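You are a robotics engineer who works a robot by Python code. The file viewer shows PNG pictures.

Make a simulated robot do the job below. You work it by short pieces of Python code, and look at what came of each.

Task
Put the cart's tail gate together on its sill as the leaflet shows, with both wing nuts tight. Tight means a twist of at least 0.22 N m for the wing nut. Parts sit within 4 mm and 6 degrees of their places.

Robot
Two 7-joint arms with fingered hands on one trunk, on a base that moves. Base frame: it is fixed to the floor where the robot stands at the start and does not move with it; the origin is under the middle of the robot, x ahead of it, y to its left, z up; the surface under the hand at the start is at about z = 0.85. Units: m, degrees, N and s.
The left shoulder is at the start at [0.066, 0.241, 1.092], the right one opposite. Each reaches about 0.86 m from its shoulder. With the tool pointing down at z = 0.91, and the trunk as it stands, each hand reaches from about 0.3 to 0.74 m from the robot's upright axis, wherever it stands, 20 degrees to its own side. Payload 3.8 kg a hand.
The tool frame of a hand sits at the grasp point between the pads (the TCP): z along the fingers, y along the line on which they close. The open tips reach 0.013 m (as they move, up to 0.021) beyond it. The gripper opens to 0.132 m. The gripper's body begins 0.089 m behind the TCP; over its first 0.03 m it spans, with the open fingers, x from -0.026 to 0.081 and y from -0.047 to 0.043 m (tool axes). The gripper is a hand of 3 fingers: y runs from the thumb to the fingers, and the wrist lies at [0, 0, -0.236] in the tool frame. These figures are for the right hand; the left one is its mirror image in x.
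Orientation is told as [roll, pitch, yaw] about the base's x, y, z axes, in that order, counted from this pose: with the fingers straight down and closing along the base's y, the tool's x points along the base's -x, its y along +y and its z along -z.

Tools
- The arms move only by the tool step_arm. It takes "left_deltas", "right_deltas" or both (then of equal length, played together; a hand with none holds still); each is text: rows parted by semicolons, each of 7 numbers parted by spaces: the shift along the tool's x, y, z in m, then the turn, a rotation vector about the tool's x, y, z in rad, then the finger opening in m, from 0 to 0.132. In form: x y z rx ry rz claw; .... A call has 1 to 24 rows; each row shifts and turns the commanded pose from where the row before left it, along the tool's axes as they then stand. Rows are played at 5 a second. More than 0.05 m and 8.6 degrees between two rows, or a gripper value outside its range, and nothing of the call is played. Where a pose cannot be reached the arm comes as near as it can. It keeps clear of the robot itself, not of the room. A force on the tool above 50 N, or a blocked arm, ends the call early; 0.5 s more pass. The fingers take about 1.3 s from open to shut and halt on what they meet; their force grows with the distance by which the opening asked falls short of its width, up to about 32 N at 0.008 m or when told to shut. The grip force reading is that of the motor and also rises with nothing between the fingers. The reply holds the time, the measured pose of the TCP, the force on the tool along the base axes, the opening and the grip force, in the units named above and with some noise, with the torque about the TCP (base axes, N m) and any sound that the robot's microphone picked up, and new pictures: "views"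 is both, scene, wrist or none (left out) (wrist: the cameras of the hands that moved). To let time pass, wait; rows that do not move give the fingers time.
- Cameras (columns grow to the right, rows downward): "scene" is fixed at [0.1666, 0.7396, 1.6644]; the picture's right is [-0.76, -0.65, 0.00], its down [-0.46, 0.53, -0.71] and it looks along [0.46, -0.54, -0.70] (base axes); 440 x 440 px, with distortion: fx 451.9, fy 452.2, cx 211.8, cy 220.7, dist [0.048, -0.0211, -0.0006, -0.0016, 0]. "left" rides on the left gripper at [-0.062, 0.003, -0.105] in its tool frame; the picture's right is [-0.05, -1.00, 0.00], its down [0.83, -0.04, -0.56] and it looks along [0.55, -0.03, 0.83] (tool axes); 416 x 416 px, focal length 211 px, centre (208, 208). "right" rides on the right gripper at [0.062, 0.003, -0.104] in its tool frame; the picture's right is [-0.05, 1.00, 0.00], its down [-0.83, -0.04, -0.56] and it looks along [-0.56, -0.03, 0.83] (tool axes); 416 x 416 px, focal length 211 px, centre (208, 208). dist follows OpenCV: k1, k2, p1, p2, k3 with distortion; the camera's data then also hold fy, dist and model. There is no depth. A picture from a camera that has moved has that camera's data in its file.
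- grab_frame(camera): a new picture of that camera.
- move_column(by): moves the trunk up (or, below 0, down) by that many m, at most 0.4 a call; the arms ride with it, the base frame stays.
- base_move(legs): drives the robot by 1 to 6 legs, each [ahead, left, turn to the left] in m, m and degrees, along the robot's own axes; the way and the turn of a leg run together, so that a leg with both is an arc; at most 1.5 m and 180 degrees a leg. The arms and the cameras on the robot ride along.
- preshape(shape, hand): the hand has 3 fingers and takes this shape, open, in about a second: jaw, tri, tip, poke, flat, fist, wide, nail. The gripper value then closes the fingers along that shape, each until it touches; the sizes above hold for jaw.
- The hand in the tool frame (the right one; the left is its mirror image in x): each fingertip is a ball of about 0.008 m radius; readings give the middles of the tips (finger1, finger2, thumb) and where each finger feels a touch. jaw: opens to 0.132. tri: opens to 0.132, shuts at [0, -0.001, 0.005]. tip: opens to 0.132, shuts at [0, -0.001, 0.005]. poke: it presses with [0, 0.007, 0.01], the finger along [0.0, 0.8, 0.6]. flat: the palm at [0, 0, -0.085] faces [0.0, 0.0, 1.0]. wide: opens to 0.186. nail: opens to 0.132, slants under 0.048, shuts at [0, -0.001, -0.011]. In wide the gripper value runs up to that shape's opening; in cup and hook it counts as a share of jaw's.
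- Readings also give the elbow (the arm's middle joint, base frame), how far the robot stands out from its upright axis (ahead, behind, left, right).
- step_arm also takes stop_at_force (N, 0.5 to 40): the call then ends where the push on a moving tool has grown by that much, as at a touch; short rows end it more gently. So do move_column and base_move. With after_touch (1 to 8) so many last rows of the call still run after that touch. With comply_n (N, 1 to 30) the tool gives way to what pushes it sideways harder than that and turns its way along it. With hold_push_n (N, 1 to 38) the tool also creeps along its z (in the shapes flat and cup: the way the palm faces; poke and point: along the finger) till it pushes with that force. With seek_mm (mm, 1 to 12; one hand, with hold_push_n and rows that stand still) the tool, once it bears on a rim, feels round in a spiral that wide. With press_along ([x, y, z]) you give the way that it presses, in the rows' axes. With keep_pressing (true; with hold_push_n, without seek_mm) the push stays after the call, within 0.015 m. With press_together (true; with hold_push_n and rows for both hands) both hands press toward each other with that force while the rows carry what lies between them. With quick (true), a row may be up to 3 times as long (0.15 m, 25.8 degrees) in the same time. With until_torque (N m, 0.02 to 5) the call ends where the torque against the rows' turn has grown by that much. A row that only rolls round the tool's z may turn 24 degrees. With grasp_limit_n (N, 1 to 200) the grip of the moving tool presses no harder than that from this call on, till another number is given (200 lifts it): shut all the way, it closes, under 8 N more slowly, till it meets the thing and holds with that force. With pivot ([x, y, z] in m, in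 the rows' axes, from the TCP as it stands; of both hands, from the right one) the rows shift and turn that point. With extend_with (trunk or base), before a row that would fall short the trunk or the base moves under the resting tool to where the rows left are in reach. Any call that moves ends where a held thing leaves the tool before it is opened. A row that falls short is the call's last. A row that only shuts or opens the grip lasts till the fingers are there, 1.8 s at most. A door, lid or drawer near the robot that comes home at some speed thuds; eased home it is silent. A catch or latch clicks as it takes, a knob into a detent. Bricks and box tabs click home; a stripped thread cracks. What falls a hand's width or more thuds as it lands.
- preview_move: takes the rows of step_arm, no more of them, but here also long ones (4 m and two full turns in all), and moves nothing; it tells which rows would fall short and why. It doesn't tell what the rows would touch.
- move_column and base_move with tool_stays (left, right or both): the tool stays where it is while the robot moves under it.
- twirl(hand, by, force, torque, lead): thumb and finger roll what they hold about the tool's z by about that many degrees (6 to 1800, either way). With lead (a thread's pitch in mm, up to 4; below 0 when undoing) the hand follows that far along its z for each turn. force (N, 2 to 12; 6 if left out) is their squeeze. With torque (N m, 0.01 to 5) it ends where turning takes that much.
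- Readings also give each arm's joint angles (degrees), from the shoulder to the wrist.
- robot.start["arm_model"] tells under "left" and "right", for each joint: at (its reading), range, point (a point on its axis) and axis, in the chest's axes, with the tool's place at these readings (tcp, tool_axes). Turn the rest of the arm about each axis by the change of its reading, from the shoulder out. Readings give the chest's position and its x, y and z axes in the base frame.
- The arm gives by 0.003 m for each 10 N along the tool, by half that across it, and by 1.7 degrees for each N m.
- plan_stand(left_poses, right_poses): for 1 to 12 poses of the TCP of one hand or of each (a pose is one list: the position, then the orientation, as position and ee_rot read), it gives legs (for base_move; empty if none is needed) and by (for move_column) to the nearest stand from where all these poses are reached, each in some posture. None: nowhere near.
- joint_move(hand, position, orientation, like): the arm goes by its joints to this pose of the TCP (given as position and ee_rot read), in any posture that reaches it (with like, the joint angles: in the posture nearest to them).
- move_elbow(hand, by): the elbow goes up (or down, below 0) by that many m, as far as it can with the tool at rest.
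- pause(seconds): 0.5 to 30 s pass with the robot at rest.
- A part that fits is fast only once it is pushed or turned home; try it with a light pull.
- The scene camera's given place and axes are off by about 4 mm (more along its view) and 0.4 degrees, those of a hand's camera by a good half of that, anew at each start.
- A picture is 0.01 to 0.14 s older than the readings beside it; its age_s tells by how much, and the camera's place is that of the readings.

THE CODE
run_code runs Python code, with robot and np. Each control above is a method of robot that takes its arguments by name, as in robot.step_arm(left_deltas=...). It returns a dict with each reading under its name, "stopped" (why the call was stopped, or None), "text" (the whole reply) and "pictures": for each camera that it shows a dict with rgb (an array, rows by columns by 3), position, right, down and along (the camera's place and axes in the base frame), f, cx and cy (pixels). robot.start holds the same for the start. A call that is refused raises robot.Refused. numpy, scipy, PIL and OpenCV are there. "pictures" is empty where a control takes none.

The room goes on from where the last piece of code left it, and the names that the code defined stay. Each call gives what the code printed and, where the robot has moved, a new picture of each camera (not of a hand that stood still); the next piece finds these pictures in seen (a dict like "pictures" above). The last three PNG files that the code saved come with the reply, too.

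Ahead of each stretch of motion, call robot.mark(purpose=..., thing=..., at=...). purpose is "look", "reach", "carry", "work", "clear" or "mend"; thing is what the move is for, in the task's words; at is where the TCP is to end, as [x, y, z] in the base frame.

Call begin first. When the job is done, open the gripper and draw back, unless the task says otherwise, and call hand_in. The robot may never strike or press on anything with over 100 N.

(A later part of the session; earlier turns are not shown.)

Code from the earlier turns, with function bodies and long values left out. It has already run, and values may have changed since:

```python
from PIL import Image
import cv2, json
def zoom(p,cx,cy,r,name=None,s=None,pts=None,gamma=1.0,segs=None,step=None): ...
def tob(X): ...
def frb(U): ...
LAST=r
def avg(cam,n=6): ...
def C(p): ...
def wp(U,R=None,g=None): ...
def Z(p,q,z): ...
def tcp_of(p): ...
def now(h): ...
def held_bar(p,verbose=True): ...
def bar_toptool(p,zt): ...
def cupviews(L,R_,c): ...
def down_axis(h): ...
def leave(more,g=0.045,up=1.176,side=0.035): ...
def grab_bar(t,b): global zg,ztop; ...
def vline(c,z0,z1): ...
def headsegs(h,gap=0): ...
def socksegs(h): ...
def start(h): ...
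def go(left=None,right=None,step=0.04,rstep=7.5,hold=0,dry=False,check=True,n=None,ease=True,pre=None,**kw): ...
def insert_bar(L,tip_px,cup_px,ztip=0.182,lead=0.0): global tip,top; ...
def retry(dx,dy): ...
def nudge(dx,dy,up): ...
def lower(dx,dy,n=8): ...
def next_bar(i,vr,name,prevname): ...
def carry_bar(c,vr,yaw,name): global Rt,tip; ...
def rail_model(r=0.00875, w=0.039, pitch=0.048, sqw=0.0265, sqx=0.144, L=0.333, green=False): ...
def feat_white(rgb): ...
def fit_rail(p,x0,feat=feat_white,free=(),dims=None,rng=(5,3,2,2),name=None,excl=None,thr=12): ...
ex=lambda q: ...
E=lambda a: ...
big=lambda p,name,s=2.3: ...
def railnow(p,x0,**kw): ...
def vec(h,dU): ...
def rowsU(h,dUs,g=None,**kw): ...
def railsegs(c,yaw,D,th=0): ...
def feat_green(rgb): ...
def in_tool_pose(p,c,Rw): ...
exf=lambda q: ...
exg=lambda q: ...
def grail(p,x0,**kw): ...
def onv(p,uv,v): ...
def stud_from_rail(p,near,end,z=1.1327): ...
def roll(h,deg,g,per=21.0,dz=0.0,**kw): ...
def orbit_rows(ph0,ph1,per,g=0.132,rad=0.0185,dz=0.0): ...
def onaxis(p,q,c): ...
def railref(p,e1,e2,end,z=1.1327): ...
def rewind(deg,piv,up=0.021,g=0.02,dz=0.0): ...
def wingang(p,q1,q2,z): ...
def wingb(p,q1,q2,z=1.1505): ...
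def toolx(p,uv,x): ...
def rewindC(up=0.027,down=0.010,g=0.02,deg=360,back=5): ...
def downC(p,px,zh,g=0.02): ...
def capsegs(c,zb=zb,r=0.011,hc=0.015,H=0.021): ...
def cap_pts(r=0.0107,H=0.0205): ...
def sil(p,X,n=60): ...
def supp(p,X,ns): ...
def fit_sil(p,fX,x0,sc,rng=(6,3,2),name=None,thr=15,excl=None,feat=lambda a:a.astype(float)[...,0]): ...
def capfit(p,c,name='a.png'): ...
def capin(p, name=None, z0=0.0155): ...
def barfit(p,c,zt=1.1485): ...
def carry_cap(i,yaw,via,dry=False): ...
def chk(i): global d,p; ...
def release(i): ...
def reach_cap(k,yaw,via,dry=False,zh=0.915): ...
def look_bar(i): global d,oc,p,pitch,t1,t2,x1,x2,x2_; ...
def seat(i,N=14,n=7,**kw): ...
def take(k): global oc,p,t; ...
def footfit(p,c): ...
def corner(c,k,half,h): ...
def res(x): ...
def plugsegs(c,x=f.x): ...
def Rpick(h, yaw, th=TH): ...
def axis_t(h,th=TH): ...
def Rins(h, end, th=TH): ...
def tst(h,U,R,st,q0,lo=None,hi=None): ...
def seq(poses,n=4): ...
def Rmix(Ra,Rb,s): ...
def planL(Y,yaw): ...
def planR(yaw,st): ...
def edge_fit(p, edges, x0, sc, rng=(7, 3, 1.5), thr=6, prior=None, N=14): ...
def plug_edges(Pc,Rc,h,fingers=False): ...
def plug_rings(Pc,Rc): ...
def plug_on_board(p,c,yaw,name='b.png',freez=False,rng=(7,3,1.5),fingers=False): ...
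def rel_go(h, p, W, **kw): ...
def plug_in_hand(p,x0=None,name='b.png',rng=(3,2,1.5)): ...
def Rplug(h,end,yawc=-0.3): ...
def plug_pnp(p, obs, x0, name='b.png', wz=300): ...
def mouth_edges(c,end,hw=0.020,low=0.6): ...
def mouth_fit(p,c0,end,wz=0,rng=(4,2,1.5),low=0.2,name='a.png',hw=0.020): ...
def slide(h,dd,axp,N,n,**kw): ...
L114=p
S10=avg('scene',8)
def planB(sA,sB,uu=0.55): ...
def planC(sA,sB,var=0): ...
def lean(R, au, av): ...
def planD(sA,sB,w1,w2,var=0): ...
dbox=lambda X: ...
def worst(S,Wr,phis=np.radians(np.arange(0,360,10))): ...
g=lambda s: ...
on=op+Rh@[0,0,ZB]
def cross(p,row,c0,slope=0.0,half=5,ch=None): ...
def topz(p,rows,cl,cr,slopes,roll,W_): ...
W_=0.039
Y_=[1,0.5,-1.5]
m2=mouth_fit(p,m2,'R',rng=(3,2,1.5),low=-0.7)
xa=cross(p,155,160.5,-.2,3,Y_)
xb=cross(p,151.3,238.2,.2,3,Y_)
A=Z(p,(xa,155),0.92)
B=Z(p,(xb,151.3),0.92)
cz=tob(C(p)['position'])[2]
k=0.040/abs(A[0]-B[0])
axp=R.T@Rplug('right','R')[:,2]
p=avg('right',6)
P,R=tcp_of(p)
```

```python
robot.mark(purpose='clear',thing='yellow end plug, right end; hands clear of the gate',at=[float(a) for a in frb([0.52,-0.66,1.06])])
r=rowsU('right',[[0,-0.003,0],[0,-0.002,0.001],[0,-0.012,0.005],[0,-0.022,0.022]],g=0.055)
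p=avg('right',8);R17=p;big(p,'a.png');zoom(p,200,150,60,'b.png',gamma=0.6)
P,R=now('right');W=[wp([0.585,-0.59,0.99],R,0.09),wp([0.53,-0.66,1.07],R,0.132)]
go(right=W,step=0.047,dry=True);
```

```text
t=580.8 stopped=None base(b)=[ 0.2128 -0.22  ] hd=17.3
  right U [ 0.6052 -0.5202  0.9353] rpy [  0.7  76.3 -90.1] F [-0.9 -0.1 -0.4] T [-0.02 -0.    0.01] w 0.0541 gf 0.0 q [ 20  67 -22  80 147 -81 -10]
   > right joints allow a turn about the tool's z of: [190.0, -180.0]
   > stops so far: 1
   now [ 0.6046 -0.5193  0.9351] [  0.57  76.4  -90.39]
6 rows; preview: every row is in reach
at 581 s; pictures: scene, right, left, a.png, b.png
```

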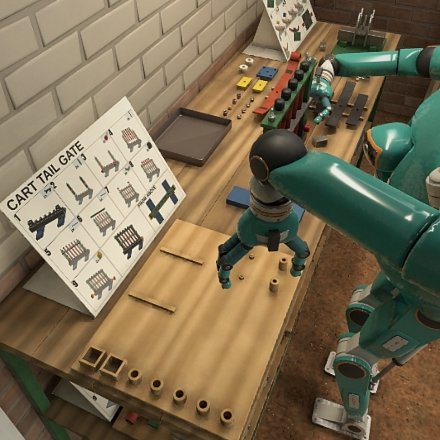

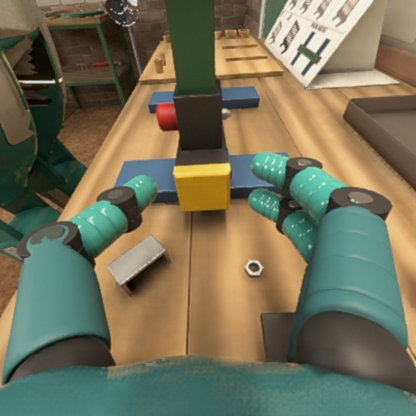

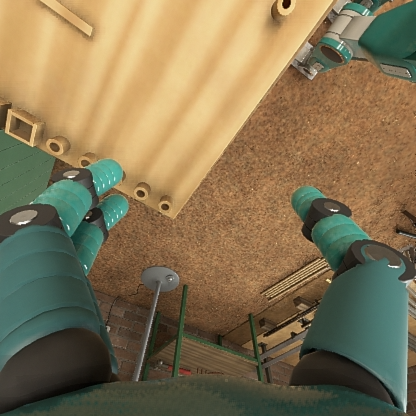

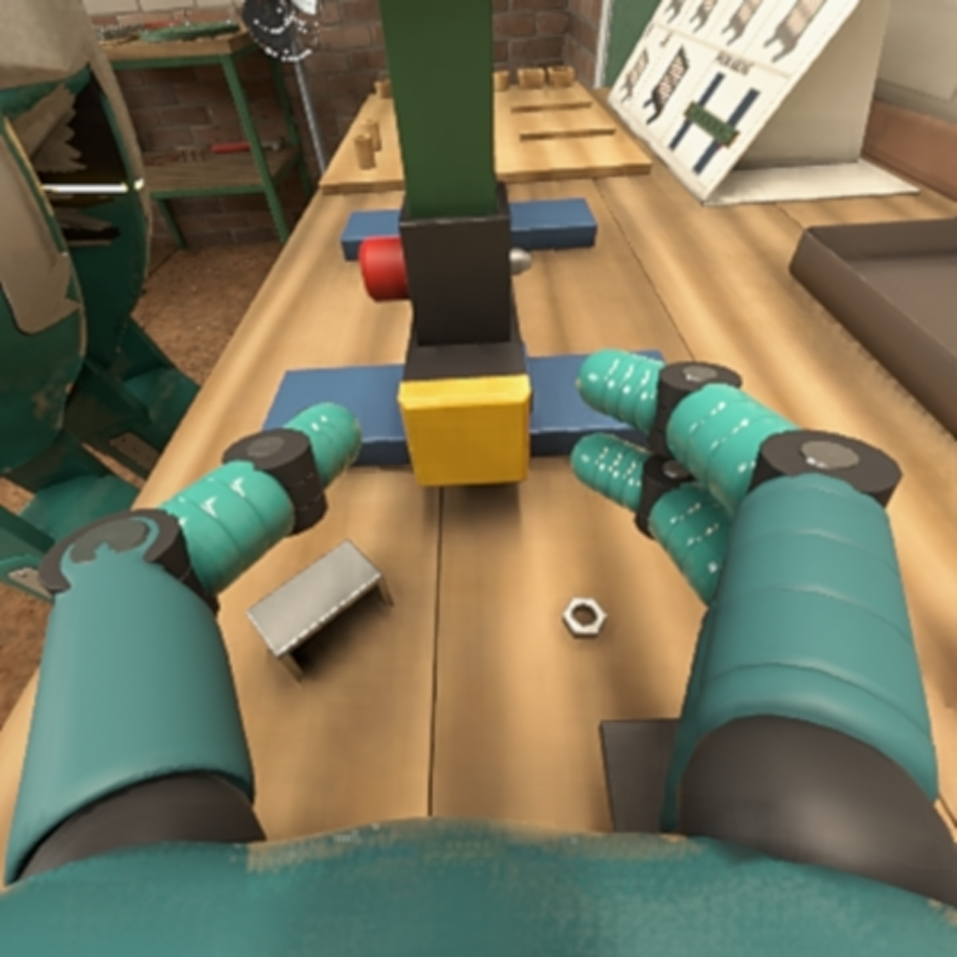

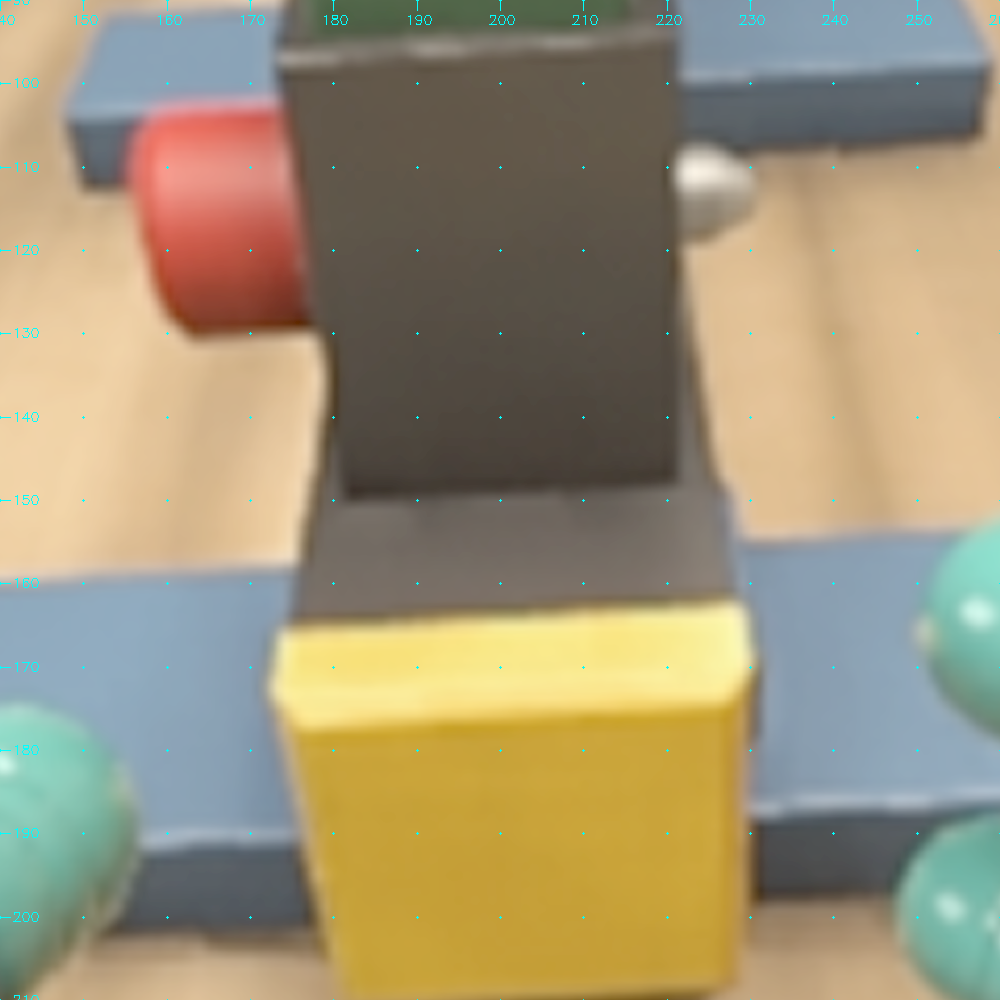

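```python
r=go(right=W,step=0.047)
R18=avg('right',10);S12=avg('scene',10);big(R18,'a.png')
for n,(y0,y1,x0,x1) in {'left nut':(104,126,260,282),'caps':(70,108,274,304),'right nut':(50,68,300,320),'leaves':(90,130,315,368),'block':(132,150,308,332)}.items(): print(n,np.round(cv2.phaseCorrelate(g(S10)[y0:y1,x0:x1],g(S12)[y0:y1,x0:x1])[0],2))
s0=robot.start['pictures']['scene']['rgb'];Image.fromarray(cv2.resize(np.hstack([s0,S12['rgb']]),None,fx=2,fy=2,interpolation=cv2.INTER_CUBIC)).save('b.png')
# uprightness of the posts, seen end-on
for n,p_,v_ in (('right post',R17,-0.4325-0.03),('left post',L114,-0.143)):
    o=[]
    for row in(5,30,48) if n=='left post' else (5,40,72):
        im=p_['rgb'][row].astype(int);gm=np.where((im[:,1]>im[:,0]+12)&(im[:,1]>im[:,2]+12)&(abs(np.arange(416)-203)<45))[0]
        A=onv(p_,(gm.min()-.5,row),v_);B=onv(p_,(gm.max()+.5,row),v_);o.append(((A+B)/2).round(4).tolist())
    print(n,o)
```

```text
t=583.2 stopped=None base(b)=[ 0.2128 -0.22  ] hd=17.3
  right U [ 0.531  -0.6606  1.0658] rpy [  0.7  76.4 -90.2] F [-0.8  0.2  0. ] T [ 0.02  0.02 -0.04] w 0.1317 gf 0.1 q [   4   80    6   74  155 -105   -3]
   > right joints allow a turn about the tool's z of: [180.0, -180.0]
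   > stops so far: 1
   now right [ 0.5299 -0.6603  1.066 ] [  0.64  76.42 -90.39] err mm [-0.1 -0.3 -4. ]
left nut [ 0.02 -0.09]
caps [0.08 0.09]
right nut [-0.05 -0.06]
leaves [ 0.03 -0.01]
block [-0.17  0.03]
right post [[0.6012, -0.4625, 1.0067], [0.6008, -0.4625, 0.9931], [0.601, -0.4625, 0.9781]]
left post [[0.6059, -0.143, 0.9906], [0.6047, -0.143, 0.9809], [0.6051, -0.143, 0.973]]
at 583 s; pictures: scene, right, a.png, b.png
```

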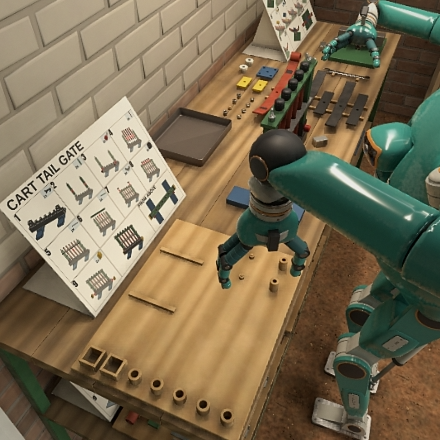

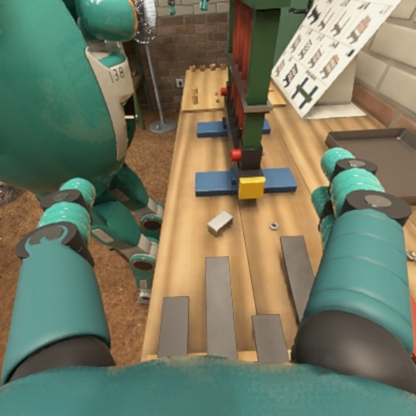

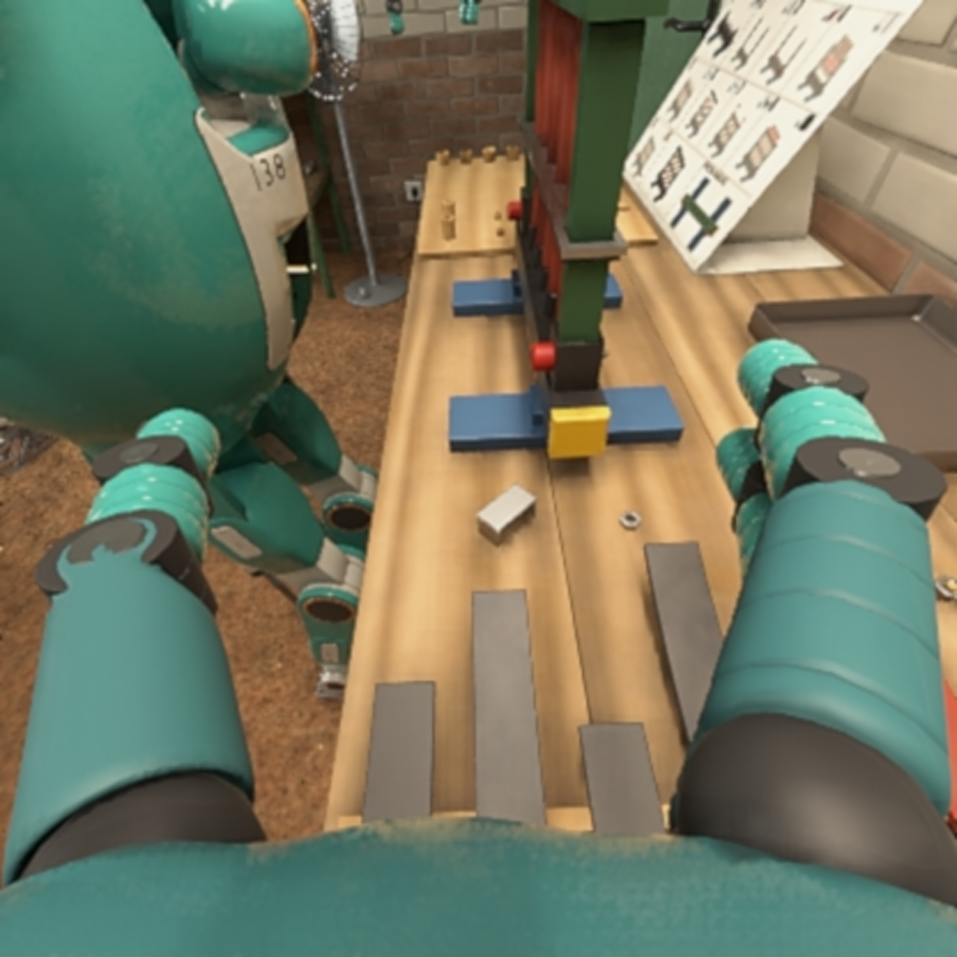

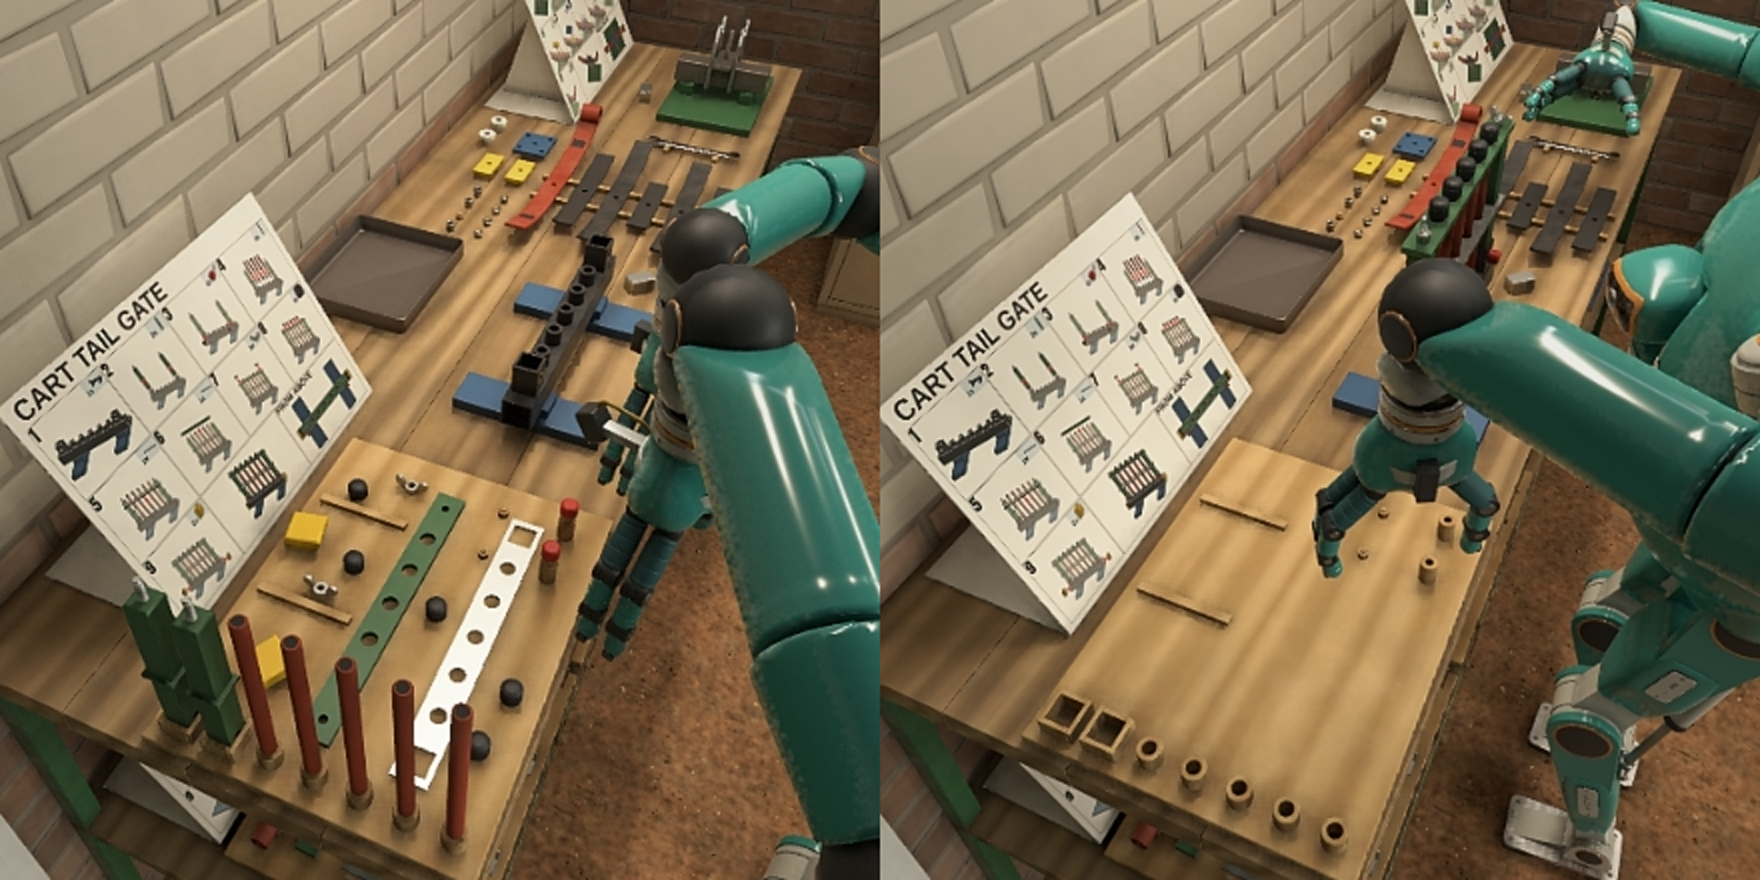

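```python
v_=-0.457;sg=[frb(np.array([[0.6012+du,v_,0.965],[0.6012+du,v_,1.122]])) for du in(-0.0135,0.0135)]
zoom(C(R18),255,100,100,'a.png',segs=sg,gamma=0.7)
for row in(14,50,95,120,143):
    im=R18['rgb'][row].astype(int);gm=np.where((im[:,1]>im[:,0]+10)&(im[:,1]>im[:,2]+10)&(abs(np.arange(416)-262)<22))[0];print(row,gm.min(),gm.max(),onv(R18,(gm.max()+.5,row),v_).round(4))
r=LAST;print(r['left_gripper_width'],r['right_gripper_width'],tob(r['left_position']),tob(r['right_position']))
```

```text
14 280 283 [ 0.6163 -0.457   1.1167]
50 252 283 [ 0.6229 -0.457   1.0863]
95 247 265 [ 0.6098 -0.457   1.0394]
120 249 262 [ 0.6107 -0.457   1.0063]
143 244 258 [ 0.6097 -0.457   0.9702]
0.0982 0.1317 [0.4955 0.2064 1.0845] [ 0.531  -0.6606  1.0658]
at 583 s; pictures: a.png
```

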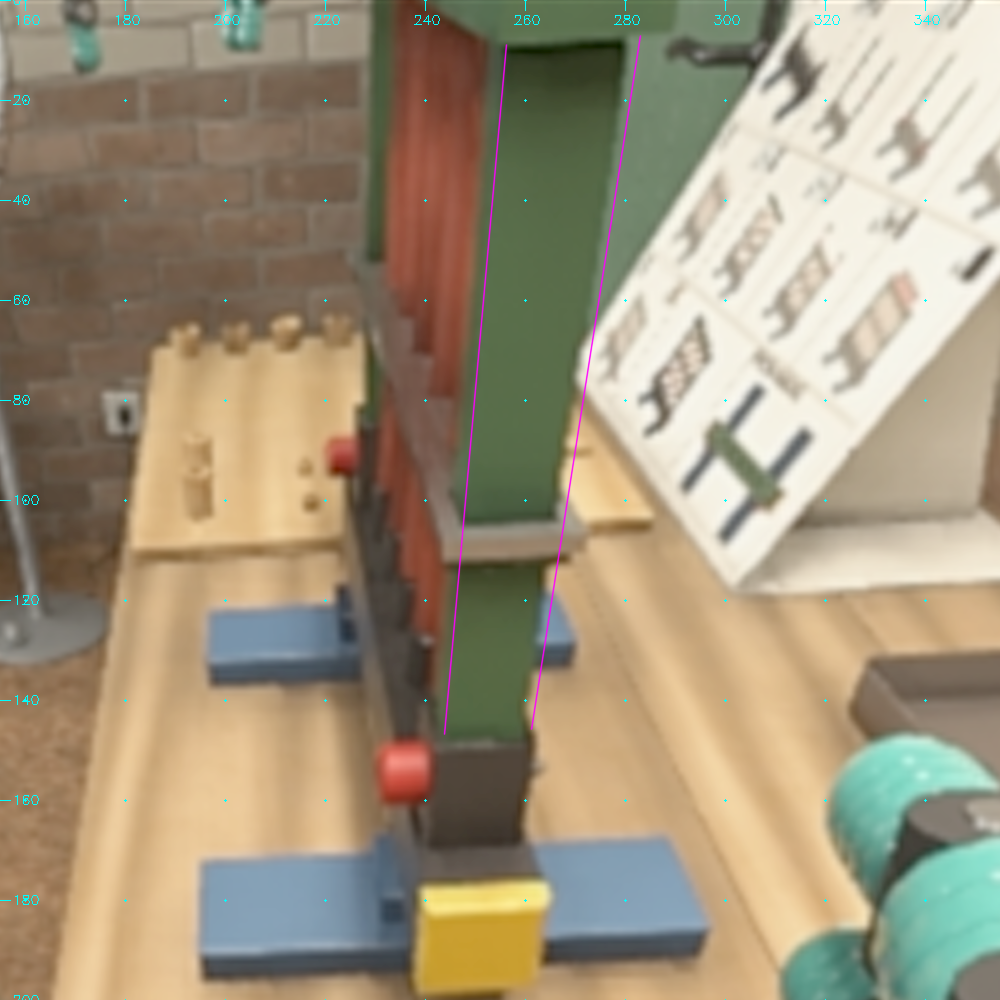

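Request:
hand_in()

```text
Handed in.
```

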